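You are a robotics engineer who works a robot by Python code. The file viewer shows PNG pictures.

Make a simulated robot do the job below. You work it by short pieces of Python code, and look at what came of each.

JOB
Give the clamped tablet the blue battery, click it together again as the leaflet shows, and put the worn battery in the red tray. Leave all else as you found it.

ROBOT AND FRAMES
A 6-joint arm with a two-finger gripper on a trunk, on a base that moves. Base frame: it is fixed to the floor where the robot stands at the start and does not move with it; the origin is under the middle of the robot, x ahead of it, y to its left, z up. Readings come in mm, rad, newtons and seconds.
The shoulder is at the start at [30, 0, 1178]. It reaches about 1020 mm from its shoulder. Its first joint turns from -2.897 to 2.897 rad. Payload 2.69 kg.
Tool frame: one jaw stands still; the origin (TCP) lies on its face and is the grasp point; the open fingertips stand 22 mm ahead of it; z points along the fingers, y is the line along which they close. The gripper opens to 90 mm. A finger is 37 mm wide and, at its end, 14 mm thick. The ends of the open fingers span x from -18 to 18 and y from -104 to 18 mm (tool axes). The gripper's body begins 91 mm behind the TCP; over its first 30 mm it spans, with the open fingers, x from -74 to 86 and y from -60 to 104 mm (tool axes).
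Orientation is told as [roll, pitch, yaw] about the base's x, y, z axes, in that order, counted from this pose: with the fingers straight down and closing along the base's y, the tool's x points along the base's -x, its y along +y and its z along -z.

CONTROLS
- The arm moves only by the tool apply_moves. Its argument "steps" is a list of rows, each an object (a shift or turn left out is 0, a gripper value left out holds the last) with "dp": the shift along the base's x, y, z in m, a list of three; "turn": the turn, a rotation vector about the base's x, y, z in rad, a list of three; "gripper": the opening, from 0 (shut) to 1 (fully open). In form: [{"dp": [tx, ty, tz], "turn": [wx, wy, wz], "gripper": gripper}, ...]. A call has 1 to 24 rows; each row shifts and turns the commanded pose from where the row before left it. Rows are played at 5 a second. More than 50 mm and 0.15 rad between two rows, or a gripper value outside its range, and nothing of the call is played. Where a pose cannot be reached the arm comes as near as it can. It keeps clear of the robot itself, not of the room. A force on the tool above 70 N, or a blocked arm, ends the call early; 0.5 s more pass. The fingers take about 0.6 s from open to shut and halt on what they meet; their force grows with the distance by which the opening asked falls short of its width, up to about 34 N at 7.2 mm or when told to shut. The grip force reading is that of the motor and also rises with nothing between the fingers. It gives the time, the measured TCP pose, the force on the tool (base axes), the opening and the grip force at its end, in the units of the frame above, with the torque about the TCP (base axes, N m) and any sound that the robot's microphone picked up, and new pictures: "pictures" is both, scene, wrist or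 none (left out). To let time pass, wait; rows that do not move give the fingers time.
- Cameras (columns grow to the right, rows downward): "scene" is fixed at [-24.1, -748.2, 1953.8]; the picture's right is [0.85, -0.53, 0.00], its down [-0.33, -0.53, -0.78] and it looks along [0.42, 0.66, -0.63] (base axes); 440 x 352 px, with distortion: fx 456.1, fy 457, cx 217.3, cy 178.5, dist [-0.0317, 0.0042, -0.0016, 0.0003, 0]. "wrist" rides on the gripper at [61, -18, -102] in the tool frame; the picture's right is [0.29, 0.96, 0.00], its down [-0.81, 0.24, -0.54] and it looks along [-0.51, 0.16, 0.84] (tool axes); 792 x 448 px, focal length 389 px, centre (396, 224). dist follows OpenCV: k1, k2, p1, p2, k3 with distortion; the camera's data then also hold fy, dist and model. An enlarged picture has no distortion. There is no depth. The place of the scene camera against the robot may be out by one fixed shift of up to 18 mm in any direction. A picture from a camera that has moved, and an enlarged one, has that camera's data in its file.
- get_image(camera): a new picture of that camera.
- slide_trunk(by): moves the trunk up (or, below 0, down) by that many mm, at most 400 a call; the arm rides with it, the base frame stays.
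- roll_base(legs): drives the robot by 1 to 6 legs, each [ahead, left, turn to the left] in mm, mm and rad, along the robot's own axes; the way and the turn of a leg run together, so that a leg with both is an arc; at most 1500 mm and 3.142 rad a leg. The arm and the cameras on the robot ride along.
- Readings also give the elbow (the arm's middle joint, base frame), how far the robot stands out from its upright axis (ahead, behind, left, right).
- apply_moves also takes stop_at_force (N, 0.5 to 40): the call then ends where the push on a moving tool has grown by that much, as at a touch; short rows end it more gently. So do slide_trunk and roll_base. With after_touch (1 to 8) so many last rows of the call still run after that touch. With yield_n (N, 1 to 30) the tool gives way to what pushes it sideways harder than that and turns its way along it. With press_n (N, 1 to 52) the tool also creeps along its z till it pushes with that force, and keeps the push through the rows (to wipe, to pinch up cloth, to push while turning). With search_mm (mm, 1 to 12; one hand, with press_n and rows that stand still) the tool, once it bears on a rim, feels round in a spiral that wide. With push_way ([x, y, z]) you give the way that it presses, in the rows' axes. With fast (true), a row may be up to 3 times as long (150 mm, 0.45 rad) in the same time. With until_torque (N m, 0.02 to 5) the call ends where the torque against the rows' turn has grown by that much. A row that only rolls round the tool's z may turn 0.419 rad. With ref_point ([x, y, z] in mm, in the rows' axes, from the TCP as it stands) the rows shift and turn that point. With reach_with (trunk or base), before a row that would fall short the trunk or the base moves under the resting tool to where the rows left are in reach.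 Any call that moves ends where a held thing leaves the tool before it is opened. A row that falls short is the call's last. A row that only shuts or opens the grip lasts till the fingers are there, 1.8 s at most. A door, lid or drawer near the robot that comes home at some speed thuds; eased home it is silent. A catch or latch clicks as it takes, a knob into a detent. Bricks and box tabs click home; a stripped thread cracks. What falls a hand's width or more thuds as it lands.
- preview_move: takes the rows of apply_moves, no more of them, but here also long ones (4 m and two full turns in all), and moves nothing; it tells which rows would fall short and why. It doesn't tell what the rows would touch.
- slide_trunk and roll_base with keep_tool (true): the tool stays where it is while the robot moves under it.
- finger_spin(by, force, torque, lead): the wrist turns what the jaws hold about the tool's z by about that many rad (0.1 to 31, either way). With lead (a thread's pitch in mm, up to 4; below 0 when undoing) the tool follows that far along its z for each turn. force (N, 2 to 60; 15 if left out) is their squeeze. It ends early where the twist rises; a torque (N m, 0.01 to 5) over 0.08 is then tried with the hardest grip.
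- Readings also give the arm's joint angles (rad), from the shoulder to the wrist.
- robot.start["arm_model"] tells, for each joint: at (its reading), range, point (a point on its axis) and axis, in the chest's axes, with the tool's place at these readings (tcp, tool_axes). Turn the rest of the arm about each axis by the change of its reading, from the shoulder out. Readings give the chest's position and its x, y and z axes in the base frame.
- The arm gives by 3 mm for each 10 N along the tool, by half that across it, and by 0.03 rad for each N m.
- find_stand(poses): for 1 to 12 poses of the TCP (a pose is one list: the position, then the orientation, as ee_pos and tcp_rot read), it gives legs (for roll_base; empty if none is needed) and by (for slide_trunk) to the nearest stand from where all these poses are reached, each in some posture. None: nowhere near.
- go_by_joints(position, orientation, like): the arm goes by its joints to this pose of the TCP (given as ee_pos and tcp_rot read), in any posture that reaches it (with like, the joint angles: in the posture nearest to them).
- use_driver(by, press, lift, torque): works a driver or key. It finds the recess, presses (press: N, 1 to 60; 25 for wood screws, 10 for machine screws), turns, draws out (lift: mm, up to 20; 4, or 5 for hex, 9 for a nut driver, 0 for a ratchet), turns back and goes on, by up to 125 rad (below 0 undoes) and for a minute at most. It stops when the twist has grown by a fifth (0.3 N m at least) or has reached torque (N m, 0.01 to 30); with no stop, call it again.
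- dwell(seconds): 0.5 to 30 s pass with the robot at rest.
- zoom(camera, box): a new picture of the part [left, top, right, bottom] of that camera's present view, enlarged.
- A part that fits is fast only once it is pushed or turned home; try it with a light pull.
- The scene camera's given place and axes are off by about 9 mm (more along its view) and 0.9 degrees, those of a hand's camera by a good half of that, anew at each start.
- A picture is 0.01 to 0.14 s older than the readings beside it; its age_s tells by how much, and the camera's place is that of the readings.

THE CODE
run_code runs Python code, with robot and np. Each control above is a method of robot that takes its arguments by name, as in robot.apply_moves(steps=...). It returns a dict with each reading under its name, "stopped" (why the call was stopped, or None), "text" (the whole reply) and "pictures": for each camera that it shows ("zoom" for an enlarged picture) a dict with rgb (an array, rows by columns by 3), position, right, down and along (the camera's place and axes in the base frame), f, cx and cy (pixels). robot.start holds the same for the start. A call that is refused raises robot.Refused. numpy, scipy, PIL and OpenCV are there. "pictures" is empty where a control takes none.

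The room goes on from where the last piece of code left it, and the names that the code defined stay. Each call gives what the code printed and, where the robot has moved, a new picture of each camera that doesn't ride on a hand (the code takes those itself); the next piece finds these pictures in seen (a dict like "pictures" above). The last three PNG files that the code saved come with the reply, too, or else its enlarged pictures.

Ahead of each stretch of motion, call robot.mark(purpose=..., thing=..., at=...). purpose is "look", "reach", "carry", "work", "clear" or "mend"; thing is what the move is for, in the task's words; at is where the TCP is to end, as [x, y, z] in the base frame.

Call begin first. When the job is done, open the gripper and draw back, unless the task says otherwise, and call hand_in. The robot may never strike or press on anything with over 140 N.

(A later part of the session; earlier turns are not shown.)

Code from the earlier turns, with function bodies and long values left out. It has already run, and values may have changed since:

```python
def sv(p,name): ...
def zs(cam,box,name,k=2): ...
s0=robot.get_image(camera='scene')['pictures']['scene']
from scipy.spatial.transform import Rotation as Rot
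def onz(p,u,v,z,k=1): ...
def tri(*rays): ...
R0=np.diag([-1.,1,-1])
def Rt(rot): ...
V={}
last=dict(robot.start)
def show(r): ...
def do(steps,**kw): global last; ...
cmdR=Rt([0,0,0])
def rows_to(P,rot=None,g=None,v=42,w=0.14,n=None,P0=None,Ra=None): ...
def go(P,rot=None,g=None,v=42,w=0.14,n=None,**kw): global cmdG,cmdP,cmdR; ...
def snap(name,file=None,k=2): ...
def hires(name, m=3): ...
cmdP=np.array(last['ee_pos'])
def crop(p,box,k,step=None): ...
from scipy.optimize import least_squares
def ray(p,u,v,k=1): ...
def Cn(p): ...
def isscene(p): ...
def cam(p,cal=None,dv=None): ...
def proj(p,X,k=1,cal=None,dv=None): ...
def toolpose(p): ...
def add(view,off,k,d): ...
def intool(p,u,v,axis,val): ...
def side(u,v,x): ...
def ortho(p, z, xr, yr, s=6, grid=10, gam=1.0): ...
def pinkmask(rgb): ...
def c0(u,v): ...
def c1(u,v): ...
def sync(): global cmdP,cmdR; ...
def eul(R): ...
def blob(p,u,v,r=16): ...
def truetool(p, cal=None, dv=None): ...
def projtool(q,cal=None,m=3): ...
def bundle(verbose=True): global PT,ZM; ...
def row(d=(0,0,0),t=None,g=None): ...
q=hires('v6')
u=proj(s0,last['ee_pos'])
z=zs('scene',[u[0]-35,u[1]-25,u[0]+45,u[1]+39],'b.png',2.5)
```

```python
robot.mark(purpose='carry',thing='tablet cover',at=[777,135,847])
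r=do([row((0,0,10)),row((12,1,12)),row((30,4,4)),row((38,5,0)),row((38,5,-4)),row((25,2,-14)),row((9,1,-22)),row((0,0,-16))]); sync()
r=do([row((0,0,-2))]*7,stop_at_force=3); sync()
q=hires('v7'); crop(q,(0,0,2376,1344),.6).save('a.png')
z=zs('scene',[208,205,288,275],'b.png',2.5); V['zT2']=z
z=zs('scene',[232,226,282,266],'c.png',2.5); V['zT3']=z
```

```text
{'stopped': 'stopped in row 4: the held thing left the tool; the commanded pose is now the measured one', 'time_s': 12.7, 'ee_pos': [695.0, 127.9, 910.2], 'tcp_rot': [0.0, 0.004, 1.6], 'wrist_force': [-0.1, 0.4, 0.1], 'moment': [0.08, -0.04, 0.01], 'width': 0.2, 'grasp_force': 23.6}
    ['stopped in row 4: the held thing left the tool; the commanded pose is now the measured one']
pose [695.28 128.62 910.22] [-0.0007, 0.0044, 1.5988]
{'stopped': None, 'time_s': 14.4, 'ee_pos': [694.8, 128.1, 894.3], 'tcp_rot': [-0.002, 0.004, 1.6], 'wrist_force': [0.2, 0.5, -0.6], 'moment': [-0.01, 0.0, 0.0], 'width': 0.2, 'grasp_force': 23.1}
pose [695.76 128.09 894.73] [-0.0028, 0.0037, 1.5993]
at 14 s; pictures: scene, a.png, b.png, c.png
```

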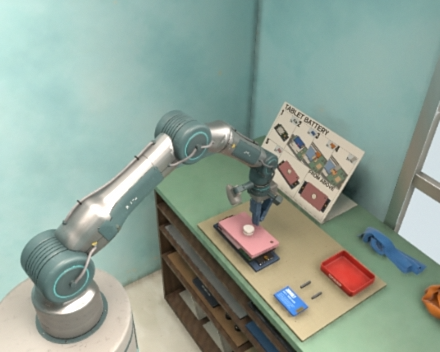

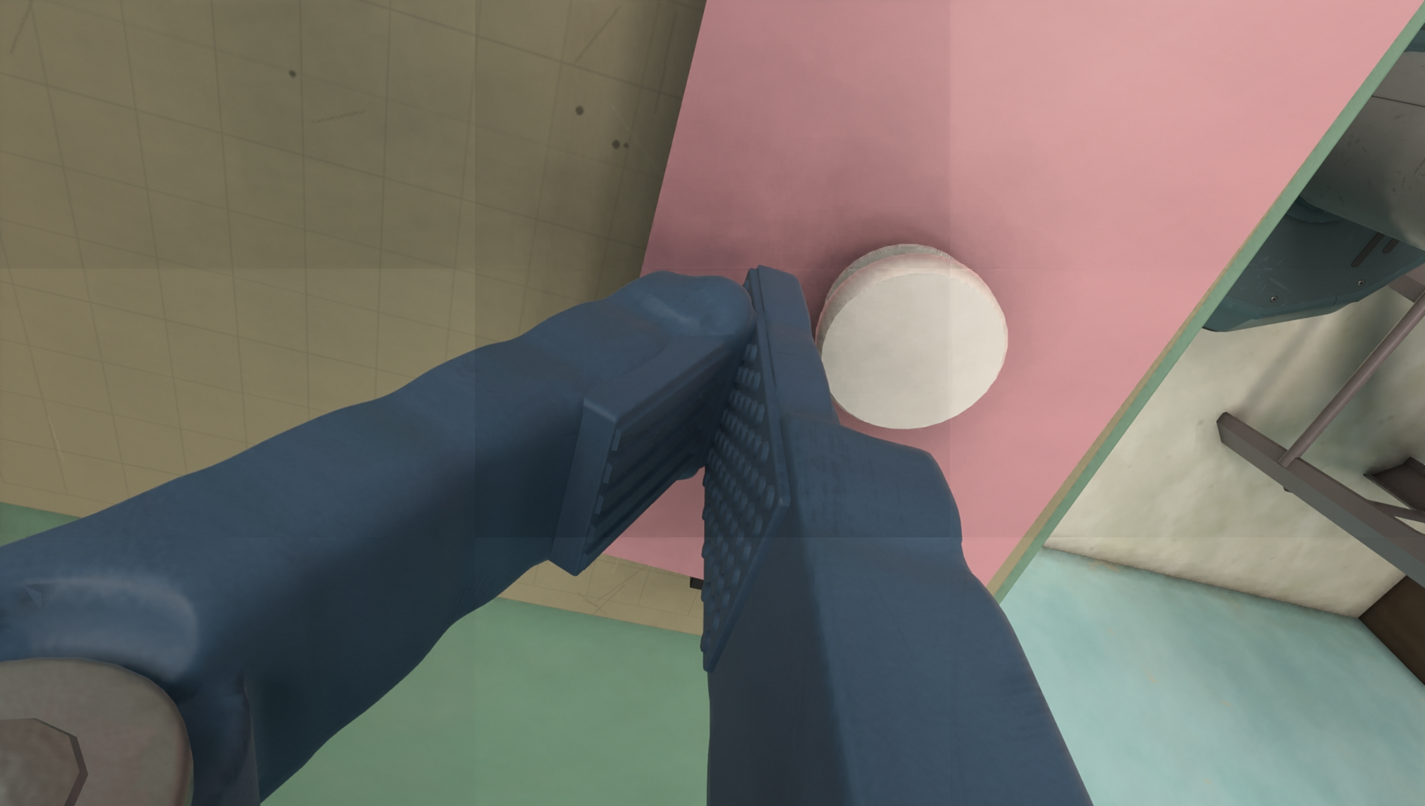

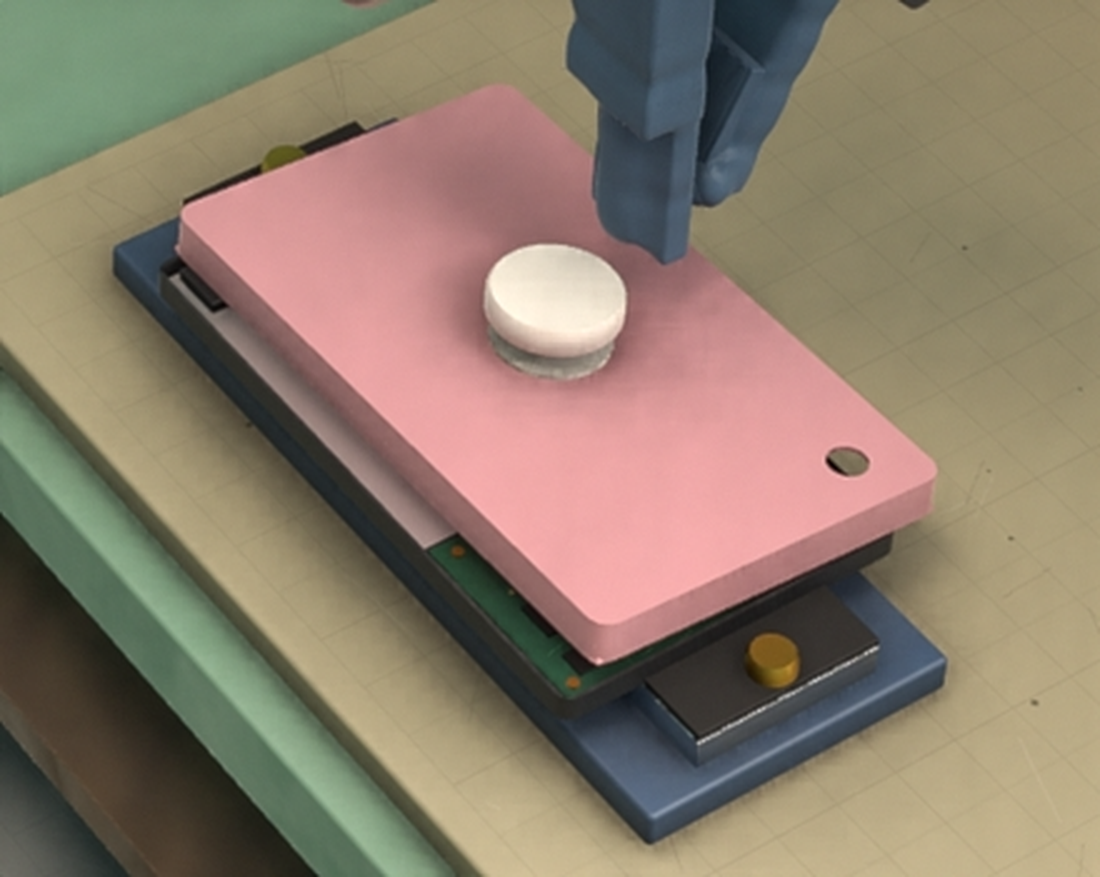

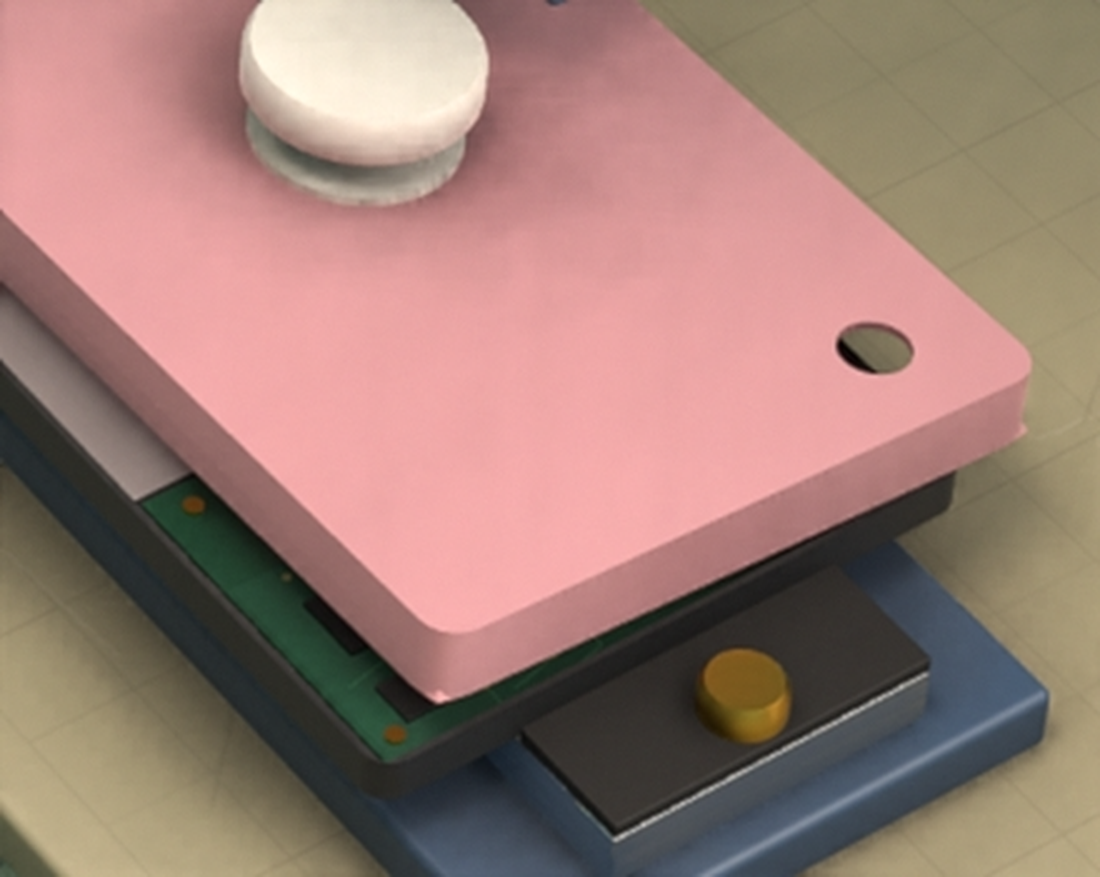

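```python
from scipy.ndimage import map_coordinates, gaussian_filter1d
add('v7',(0,0),1,dict(s7=blob(V['v7'],966,184),s8=blob(V['v7'],1027,241,12),s4=blob(V['v7'],487,123)))
add('v6',(0,0),1,dict(s7=blob(V['v6'],426,107),s8=blob(V['v6'],507,171,12)))
bundle(False)
def edgepts(p,A,B,rng=6,n=14,thr=3):
    a,b=proj(p,A),proj(p,B); t=(b-a)/np.linalg.norm(b-a); nr=np.array([-t[1],t[0]]); out=[]; H,W=p['rgb'].shape[:2]
    if '_f' not in p: p['_f']=p['rgb'].astype('f4')
    s=np.arange(-rng,rng+.01,.25)
    for k in np.linspace(0,1,n):
        c=a+(b-a)*k
        if not(rng+3<c[0]<W-rng-3 and rng+3<c[1]<H-rng-3): continue
        q=c[None,None]+s[:,None,None]*nr+np.arange(-2,3)[None,:,None]*t-.5
        pr=np.stack([map_coordinates(p['_f'][...,ch],[q[...,1],q[...,0]],order=1).mean(1) for ch in range(3)],-1)
        g=np.linalg.norm(gaussian_filter1d(pr,3,axis=0,order=1),axis=1)*4; i=g.argmax()
        if g[i]>thr and 0<i<len(s)-1: out.append(c+s[i]*nr)
    return np.array(out).reshape(-1,2)
def T(x,q): return x[:3]+Rot.from_euler('xyz',x[3:6]).apply(np.array(q,float))
def linres(p,A,B,U,dv=None):
    a,b=proj(p,A,dv=dv),proj(p,B,dv=dv); t=(b-a)/np.linalg.norm(b-a); return (np.array(U,float).reshape(-1,2)-a)@np.array([-t[1],t[0]])
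def cov_edges(hw,hl): return {'+x':((hw,-hl+8,0),(hw,hl-8,0)),'-x':((-hw,-hl+8,0),(-hw,hl-8,0)),'+y':((-hw+8,hl,0),(hw-8,hl,0)),'-y':((-hw+8,-hl,0),(hw-8,-hl,0))}
x=np.array([642.7,117.3,851,0,0,.031,57.7,97.7])
E=[]
for v,es in{'v0':['+x','-x','+y'],'v1':['-x','+y'],'v2':['+x','-x','+y'],'v3':['+x','-x','+y'],'v5':['+x','-x','+y'],'zT':['+x','-x','+y','-y']}.items():
    for e in es:
        A,B=cov_edges(*x[6:])[e]; E.append((v,e,edgepts(V[v],T(x,A),T(x,B),3 if v=='zT' else 7,24,6)))
def f(x): return np.concatenate([linres(V[v],*T(x,cov_edges(*x[6:])[e]),U) for v,e,U in E])
s=least_squares(f,x,loss='cauchy',x_scale='jac'); COV0=s.x; print(s.x[:3],s.x[3:6]*1000,s.x[6:],np.median(abs(s.fun)))
KN=Rot.from_euler('xyz',COV0[3:6]).inv().apply(PT['knob']-COV0[:3]); LN=Rot.from_euler('xyz',COV0[3:6]).inv().apply(PT['lens']-COV0[:3]); print(KN,LN)
ce=cov_edges(*COV0[6:])
def f(x):
    r=list(proj(V['v7'],T(x,KN))-np.array([912,350])/.6)+list(proj(V['zT2'],T(x,KN))-np.array([555,297])/2.5)+list(proj(V['zT2'],T(x,LN))-np.array([847,461])/2.5)
    r+=list(linres(V['v7'],*T(x,ce['+x']),np.array([(706,2),(642,270)])/.6))+list(linres(V['v7'],*T(x,ce['-x']),np.array([(1421,2),(990,583)])/.6))
    return np.array(r)
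s=least_squares(f,COV0[:6],x_scale='jac'); x=s.x; print(x[:3],x[3:]*1000,s.fun)
E=[(v,e,edgepts(V[v],*T(x,ce[e]),4 if v=='zT2' else 8,24,6)) for v,es in{'v7':['+x','-x','+y'],'zT2':['+x','-x','+y','-y']}.items() for e in es]
s=least_squares(lambda x:np.concatenate([f(x)]+[linres(V[v],*T(x,ce[e]),U) for v,e,U in E]),x,loss='cauchy',x_scale='jac'); COV1=s.x; print(COV1[:3],COV1[3:]*1000,np.median(abs(s.fun)),T(COV1,KN))
z=zs('wrist',[330,135,470,215],'a.png',2)
z=zs('scene',[236,206,276,240],'b.png',2.5); V['zG7']=z
```

```text
cost 19.0 w [-1.82  1.55  0.43] [ 0.62 -0.7   8.66] sd [0.54 0.45 1.26] [1.92 1.87 2.37] s [ 1.16 -1.95 -4.33] [  6.63   2.11 -12.62] zm.. [811.98  14.43 -45.44   1.49] 1.059761039031354
[643.13 116.92 851.24] [-3.74 -0.78 31.46] [57.81 97.81] 0.2984996220807491
[ 0.44  0.1  16.63] [ 38.66 -79.61  -1.04]
[655.1  119.83 855.69] [-41.13  69.86  39.89] [-0.26 -0.18  1.1  -2.49  0.92 -0.16  0.33  0.69 -0.16 -0.18]
[655.17 120.08 855.48] [-44.08  77.64  36.76] 0.19795309886930013 [656.86 120.98 872.  ]
at 14 s; pictures: a.png, b.png
```

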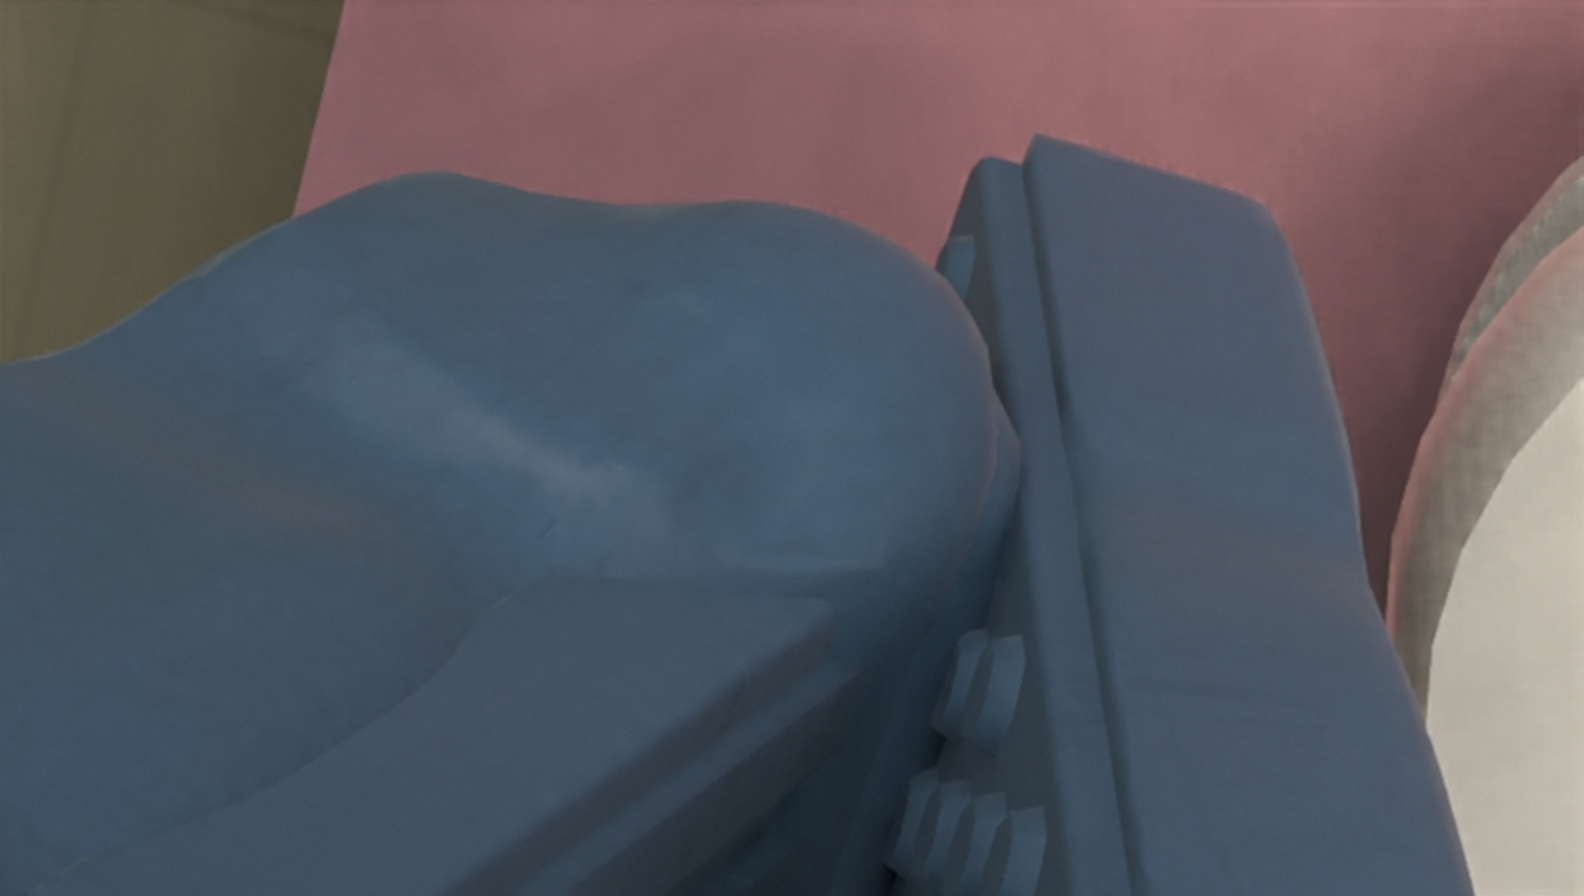

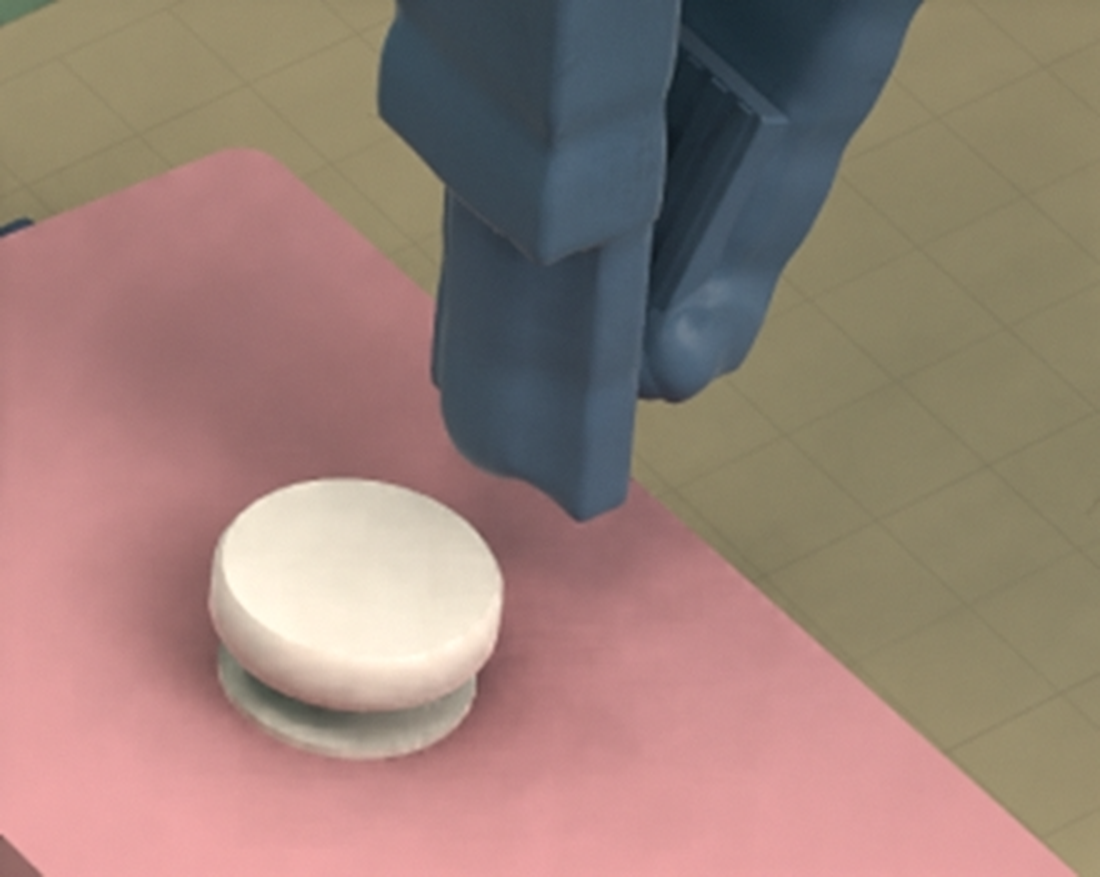

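```python
def path(wps,g=None,**kw):
    # wps: list of (P,R or None,n rows[,g])
    global cmdP,cmdR
    rows=[]; P0=cmdP.copy(); Ra=cmdR.copy()
    for w in wps:
        P,R,n=w[:3]; gg=w[3] if len(w)>3 else None
        R=Ra if R is None else R; d=(np.array(P,float)-P0)/n; rv=Rot.from_matrix(R@Ra.T).as_rotvec()/n
        rows+=[row(d,rv,gg) for i in range(n)]; P0=np.array(P,float); Ra=R
    r=do(rows,**kw); sync(); return r
def Ry(a): return Rot.from_rotvec([0,a,0]).as_matrix()
def Rx(a): return Rot.from_rotvec([a,0,0]).as_matrix()
def Rz(a): return Rot.from_rotvec([0,0,a]).as_matrix()
def knobgrip(x,extra,gap,h):
    Rc=Rot.from_euler('xyz',x[3:6]).as_matrix(); R=Rc@Ry(extra)@Rz(np.pi/2)@R0
    tip=T(x,[KN[0]-19-gap-17*extra,KN[1],h]); return tip-R@[0,0,22],R
Pa,Ra=knobgrip(COV1,0.05,3,26); Pb,_=knobgrip(COV1,0.05,3,9); Pg,_=knobgrip(COV1,0.05,0,0.5); print(Pa,Pb,Pg,eul(Ra))
robot.mark(purpose='mend',thing='tablet cover',at=Pg.tolist())
r=path([(cmdP+[-8,-1,11],None,1,30),(Pa,Ra,3,50),(Pb,None,2)])
q=hires('v8'); crop(q,(300,0,1700,1100),1).save('a.png')
u=proj(s0,last['ee_pos']); z=zs('scene',[u[0]-30,u[1]-25,u[0]+40,u[1]+31],'b.png',2.5)
```

```text
[637.57 121.65 904.91] [636.28 120.86 887.97] [638.63 120.57 879.27] [0.1277, 0.0439, 1.611]
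{'stopped': None, 'time_s': 16.1, 'ee_pos': [636.9, 120.6, 889.7], 'tcp_rot': [0.127, 0.043, 1.609], 'wrist_force': [-1.1, 0.1, 0.8], 'moment': [0.02, -0.03, 0.0], 'width': 49.7, 'grasp_force': 0.1}
pose [634.81 121.26 888.85] [0.1255, 0.0446, 1.607]
at 16 s; pictures: scene, a.png, b.png
```

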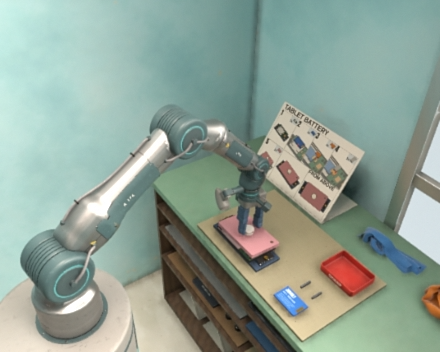

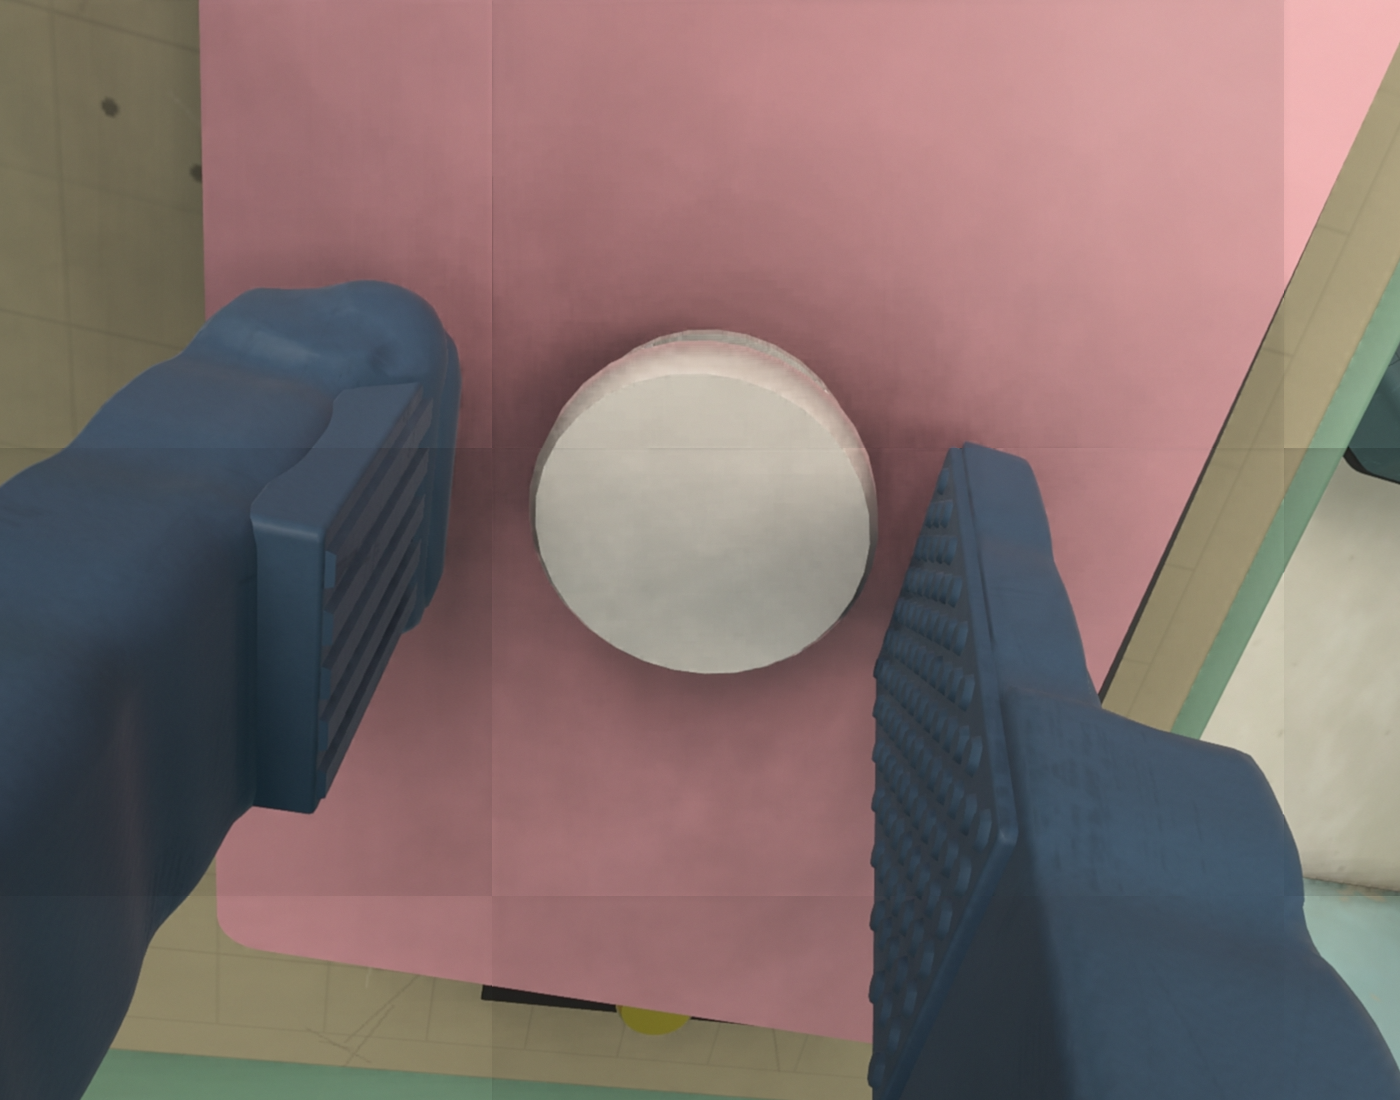

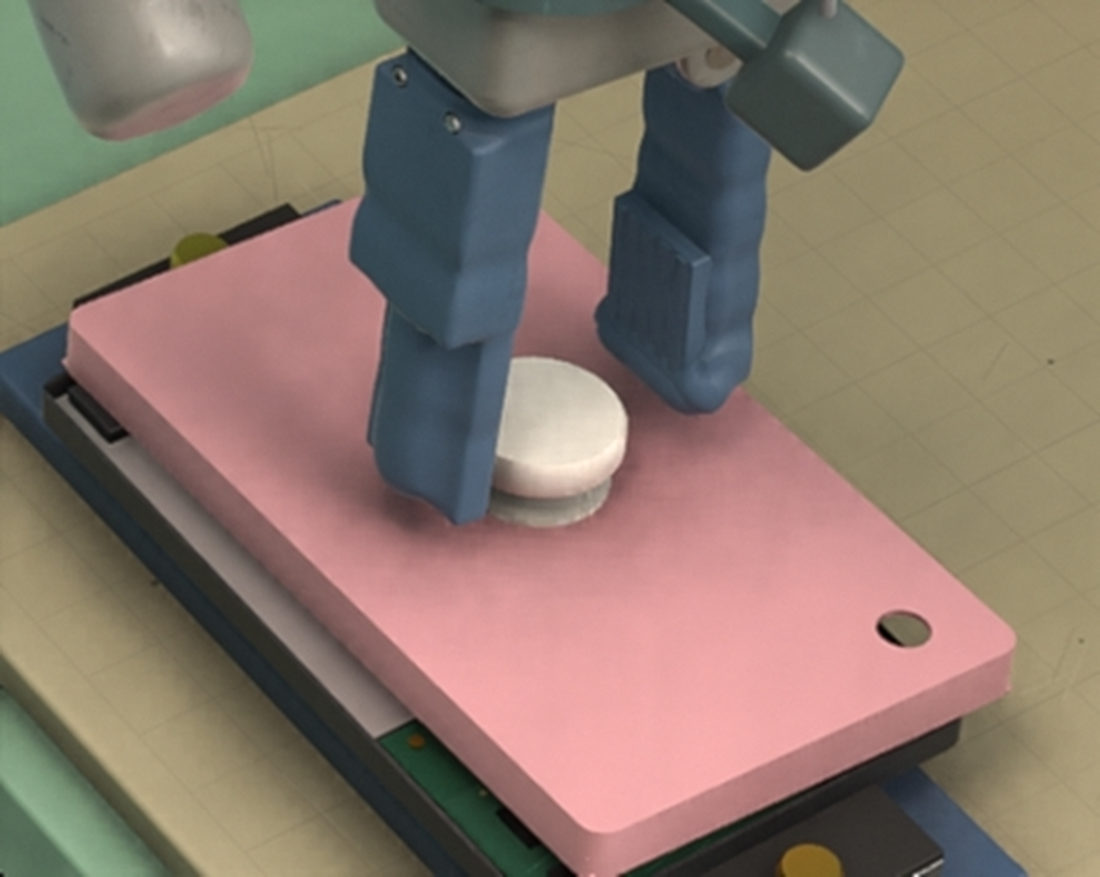

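```python
def locate(v,d,lines=()):
    p=V[v]
    def f(dv):
        r=[(proj(p,PT[n] if isinstance(n,str) else np.array(n),dv=dv)-np.array(u))/1.2 for n,u in d.items()]+[dv/[.6,.6,.6,.0015,.0015,.0015]]
        return np.concatenate(r+[linres(p,A,B,U,dv)/2 for A,B,U in lines])
    s=least_squares(f,np.zeros(6),x_scale='jac',loss='soft_l1',f_scale=2); p['dv']=s.x; P,R=truetool(p); print(v,'true',P,eul(R),'cost',round(s.cost,1)); return P,R
P,R=locate('v8',dict(s7=blob(V['v8'],410,107),cB=(781,999)))
E=[(v,e,edgepts(V[v],*T(COV1,ce[e]),4 if v=='zT2' else 8,24,6)) for v,es in{'v7':['+x','-x','+y'],'v8':['+x','-x','+y'],'zT2':['+x','-x','+y','-y']}.items() for e in es]
s=least_squares(lambda x:np.concatenate([proj(V['v8'],T(x,KN))-[1002,523],proj(V['v7'],T(x,KN))-np.array([912,350])/.6]+[linres(V[v],*T(x,ce[e]),U) for v,e,U in E]),COV1,loss='cauchy',x_scale='jac'); COV1=s.x; print(COV1[:3],COV1[3:]*1000,s.fun[:4],'knob in tool',R.T@(T(COV1,KN)-P))
Pg,Rg=knobgrip(COV1,0.05,0.3,0.3); print(Pg,eul(Rg)); cmdP=P;cmdR=R
```

```text
v8 true [635.58 122.05 888.52] [0.125, 0.0442, 1.6066] cost 1.8
[655.12 120.09 855.46] [-43.27  77.22  35.59] [-0.22 -0.01 -2.94  0.58] knob in tool [  1.1  -23.08  13.84]
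[638.26 120.56 879.07] [0.1273, 0.0431, 1.6097]
at 16 s; pictures: none, as the robot has not moved
```

```python
r=path([(Pg+[-0.8,0,0],Rg,3,44),(Pg,None,1,36),(Pg,None,2,0)])
q=hires('v9'); crop(q,(300,0,1700,1100),1).save('a.png')
u=proj(s0,last['ee_pos']); z=zs('scene',[u[0]-30,u[1]-25,u[0]+40,u[1]+31],'b.png',2.5)
```

```text
{'stopped': None, 'time_s': 18.3, 'ee_pos': [639.3, 119.6, 878.8], 'tcp_rot': [0.132, 0.048, 1.619], 'wrist_force': [-0.4, 0.6, 1.3], 'moment': [-0.01, -0.01, 0.02], 'width': 36.3, 'grasp_force': 30.9}
    ['mean force: [-0.01, 0.83, 1.6]']
pose [639.94 120.8  878.28] [0.1314, 0.049, 1.6162]
at 18 s; pictures: scene, a.png, b.png
```

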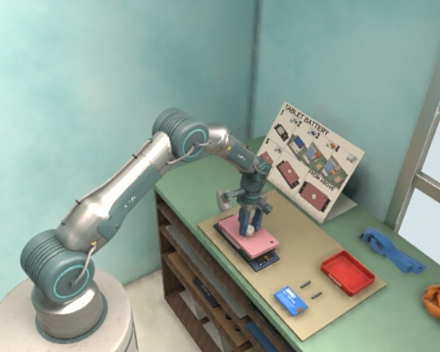

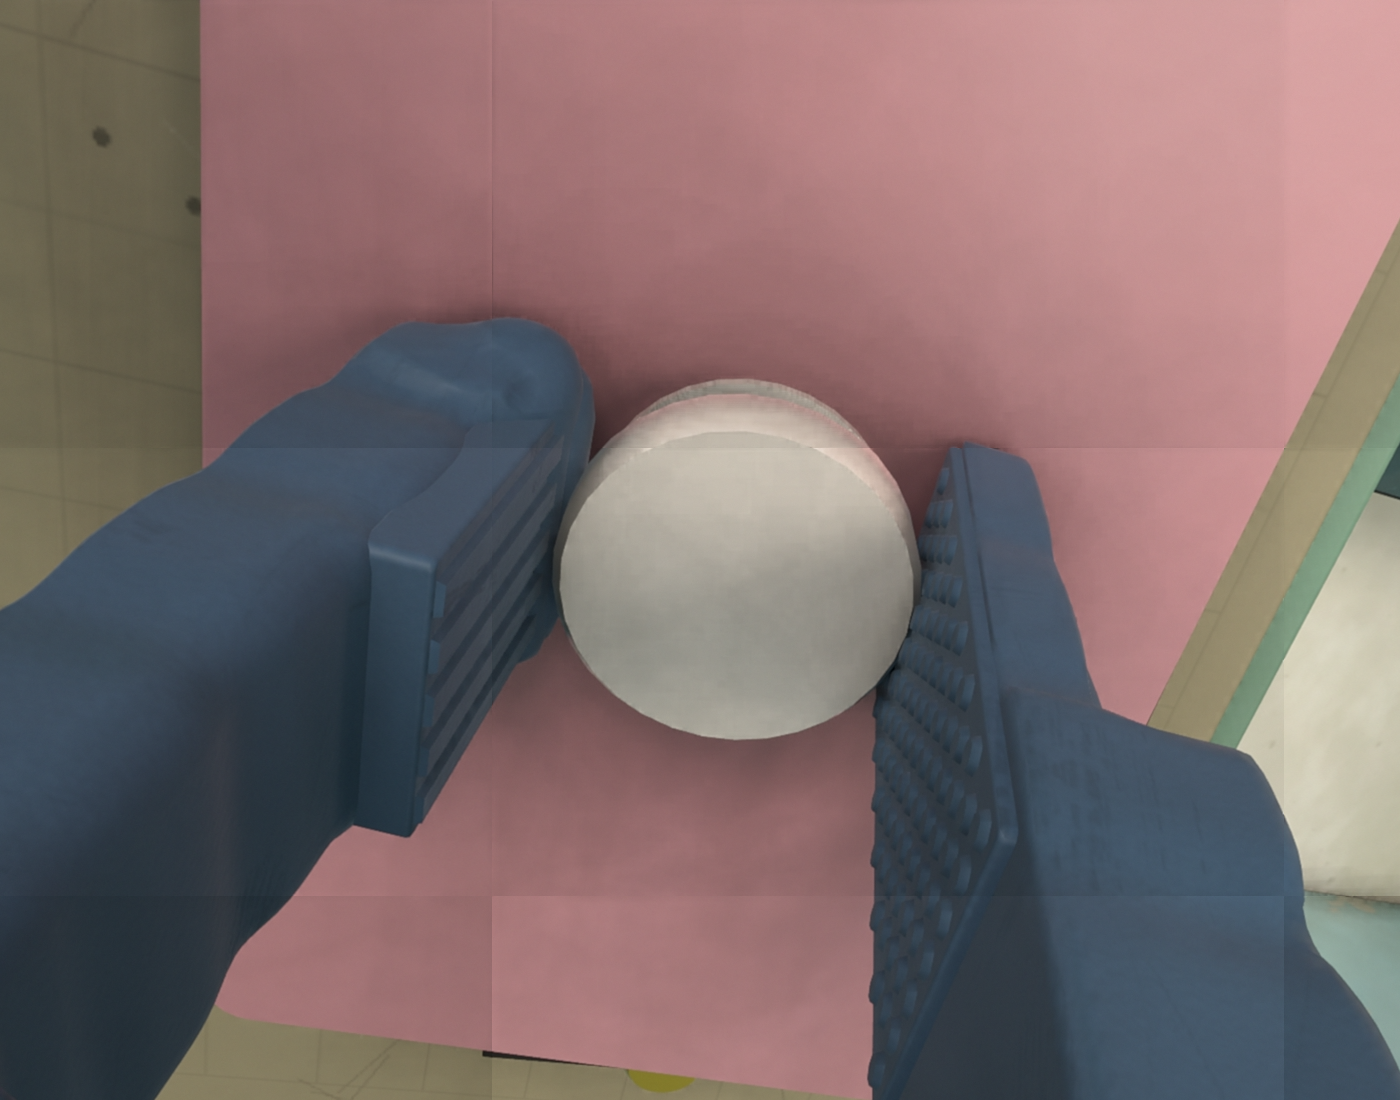

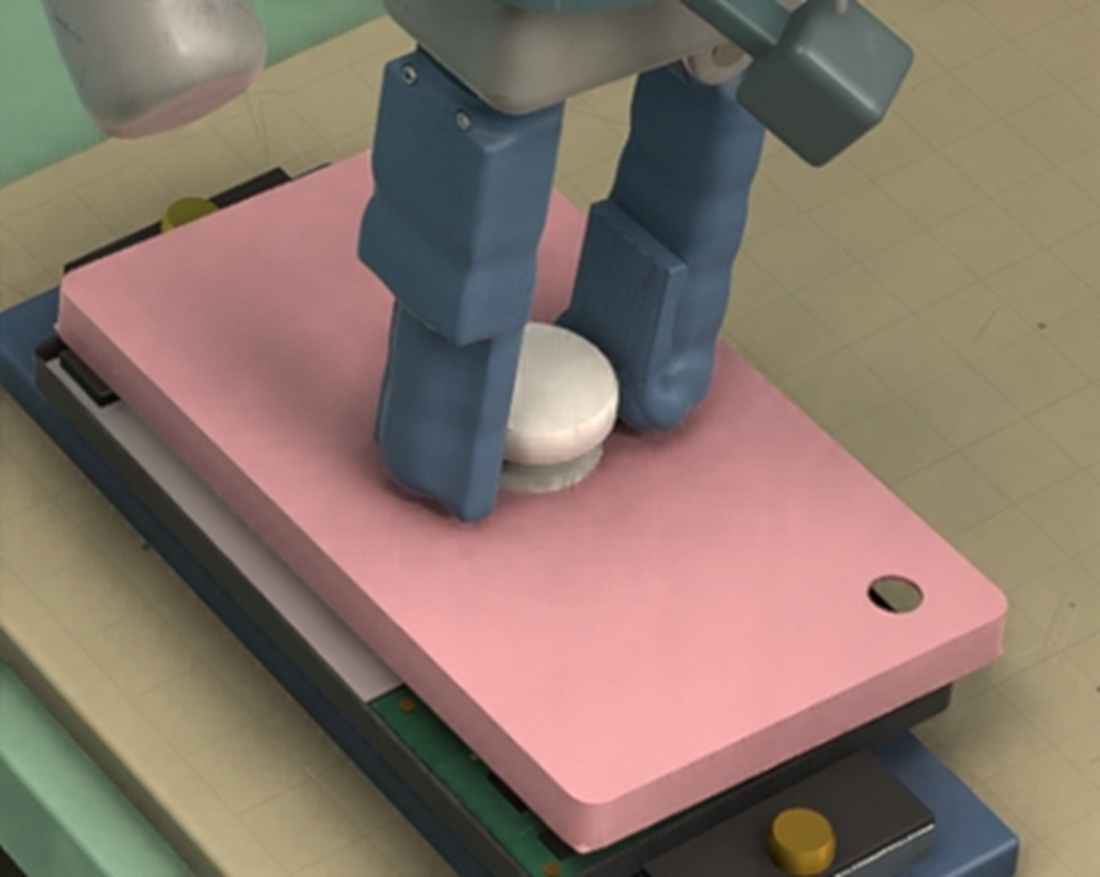

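```python
RK=Rz(0.031)@Ry(0.052)@Rz(np.pi/2)@R0
r=path([(cmdP+[0,0,6],None,2),(cmdP+[3,0,18],RK,3)])
q=hires('v10'); crop(q,(300,0,1700,1100),1).save('a.png')
u=proj(s0,last['ee_pos']); z=zs('scene',[u[0]-35,u[1]-25,u[0]+45,u[1]+39],'b.png',2.5); V['z10']=z
```

```text
{'stopped': None, 'time_s': 20.3, 'ee_pos': [641.1, 120.6, 897.3], 'tcp_rot': [0.053, -0.005, 1.599], 'wrist_force': [-0.6, 0.0, -0.8], 'moment': [-0.03, 0.02, 0.01], 'width': 36.3, 'grasp_force': 31.0}
pose [641.18 119.76 897.27] [0.0546, -0.0053, 1.5947]
at 20 s; pictures: scene, a.png, b.png
```

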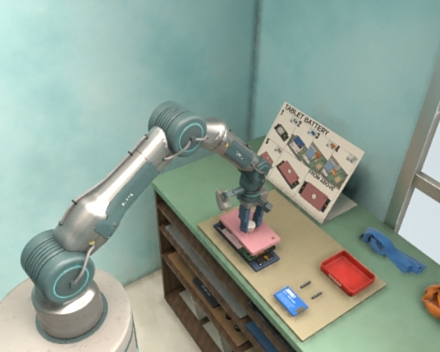

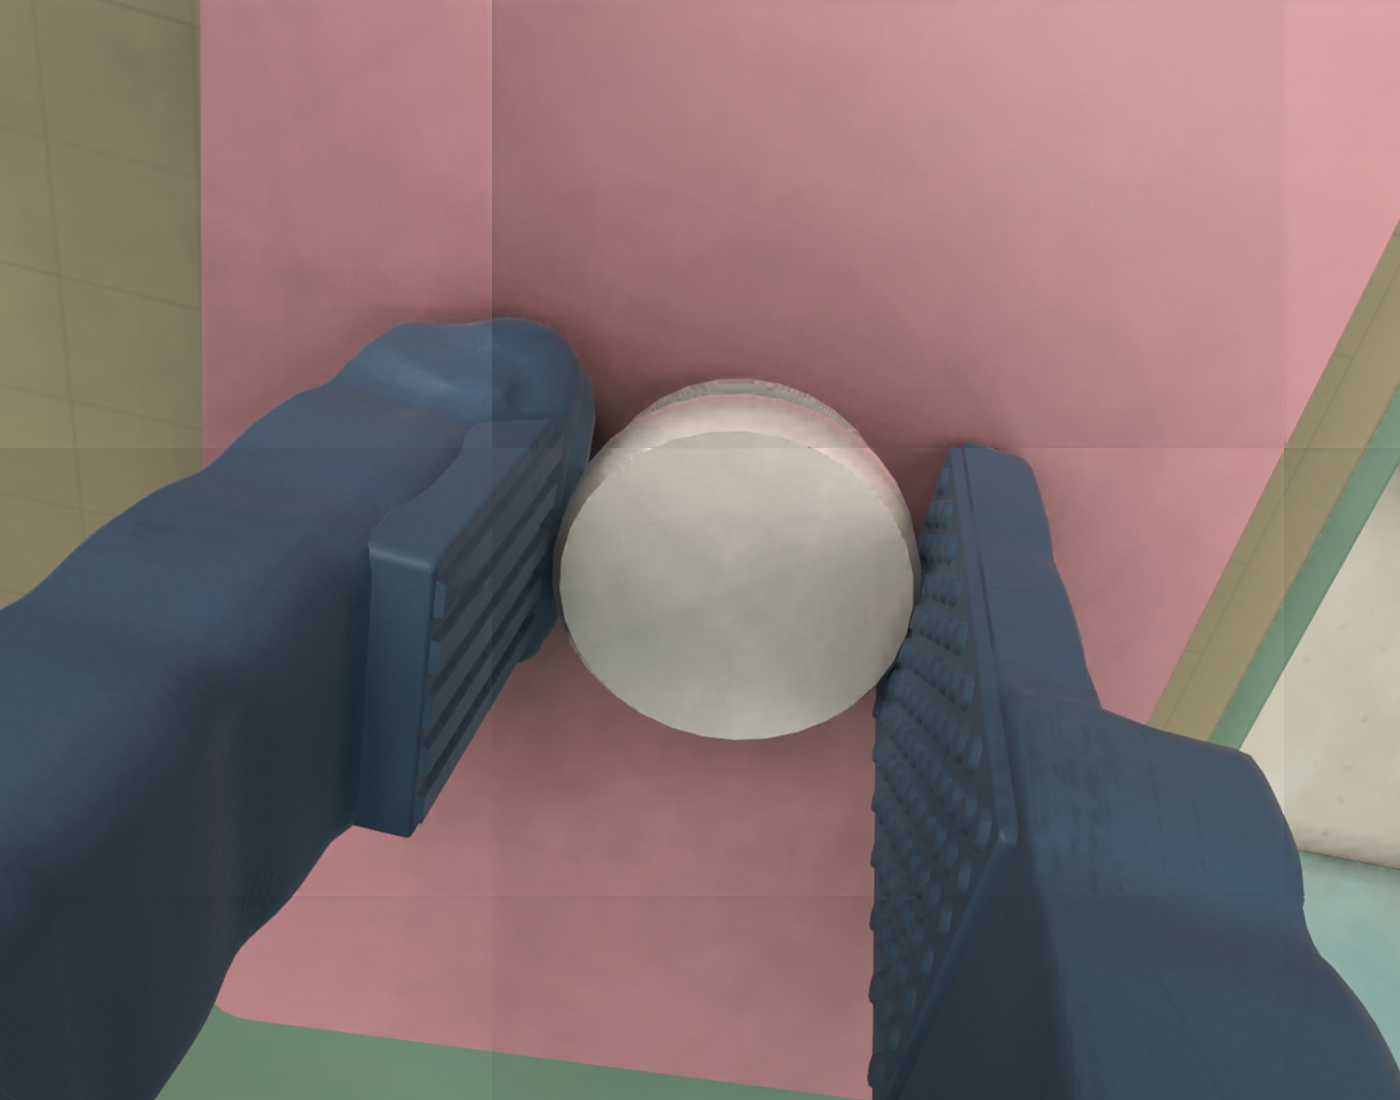

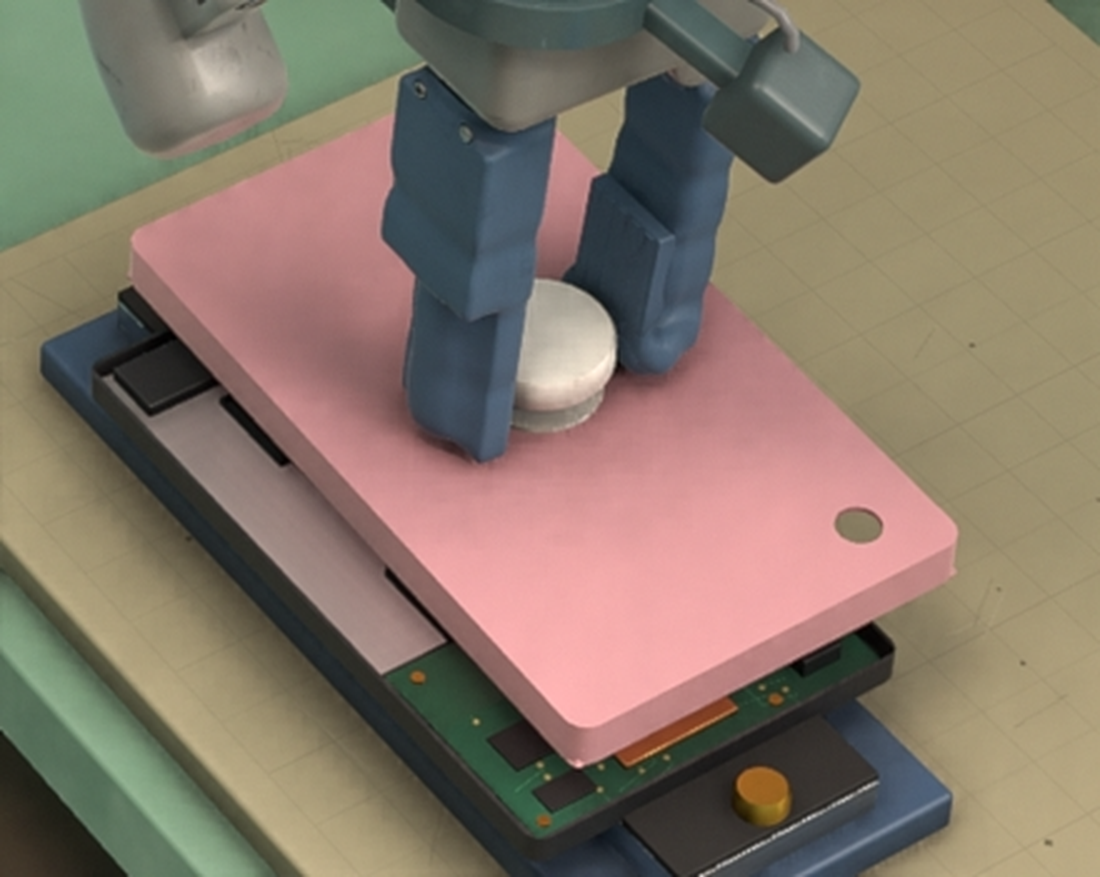

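```python
robot.mark(purpose='carry',thing='tablet cover',at=[779,128,847])
r=do([row((x,x*0.06,z)) for x,z in[(5,1),(12,1),(19,0),(22,0),(22,0),(22,0),(19,-3),(12,-10),(5,-15),(0,-12),(0,-5)]]); sync()
if not r['stopped']:
    r=do([row((0,0,-2))]*7,stop_at_force=3); sync()
q=hires('v11'); crop(q,(0,0,2376,1344),.6).save('a.png')
z=zs('scene',[208,205,288,275],'b.png',2.5); V['zT2']=z
z=zs('scene',[232,226,282,266],'c.png',2.5); V['zT3']=z
```

```text
{'stopped': None, 'time_s': 23.7, 'ee_pos': [778.6, 129.2, 855.1], 'tcp_rot': [0.053, -0.005, 1.599], 'wrist_force': [-0.5, 0.5, -1.4], 'moment': [-0.01, 0.02, -0.01], 'width': 36.3, 'grasp_force': 31.3}
pose [778.62 129.13 853.69] [0.0546, -0.0058, 1.5973]
{'stopped': "stopped in row 6: the force on the tool changed by as much as was asked; the commanded pose now lies on the row's line, as far along as the tool got", 'time_s': 25.4, 'ee_pos': [778.4, 127.7, 847.6], 'tcp_rot': [0.057, -0.006, 1.599], 'wrist_force': [0.2, -0.1, 0.5], 'moment': [-0.03, 0.03, 0.02], 'width': 36.3, 'grasp_force': 31.2}
    ["stopped in row 6: the force on the tool changed by as much as was asked; the commanded pose now lies on the row's line, as far along as the tool got"]
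pose [777.9  129.58 848.66] [0.0572, -0.0042, 1.5967]
at 25 s; pictures: scene, a.png, b.png, c.png
```

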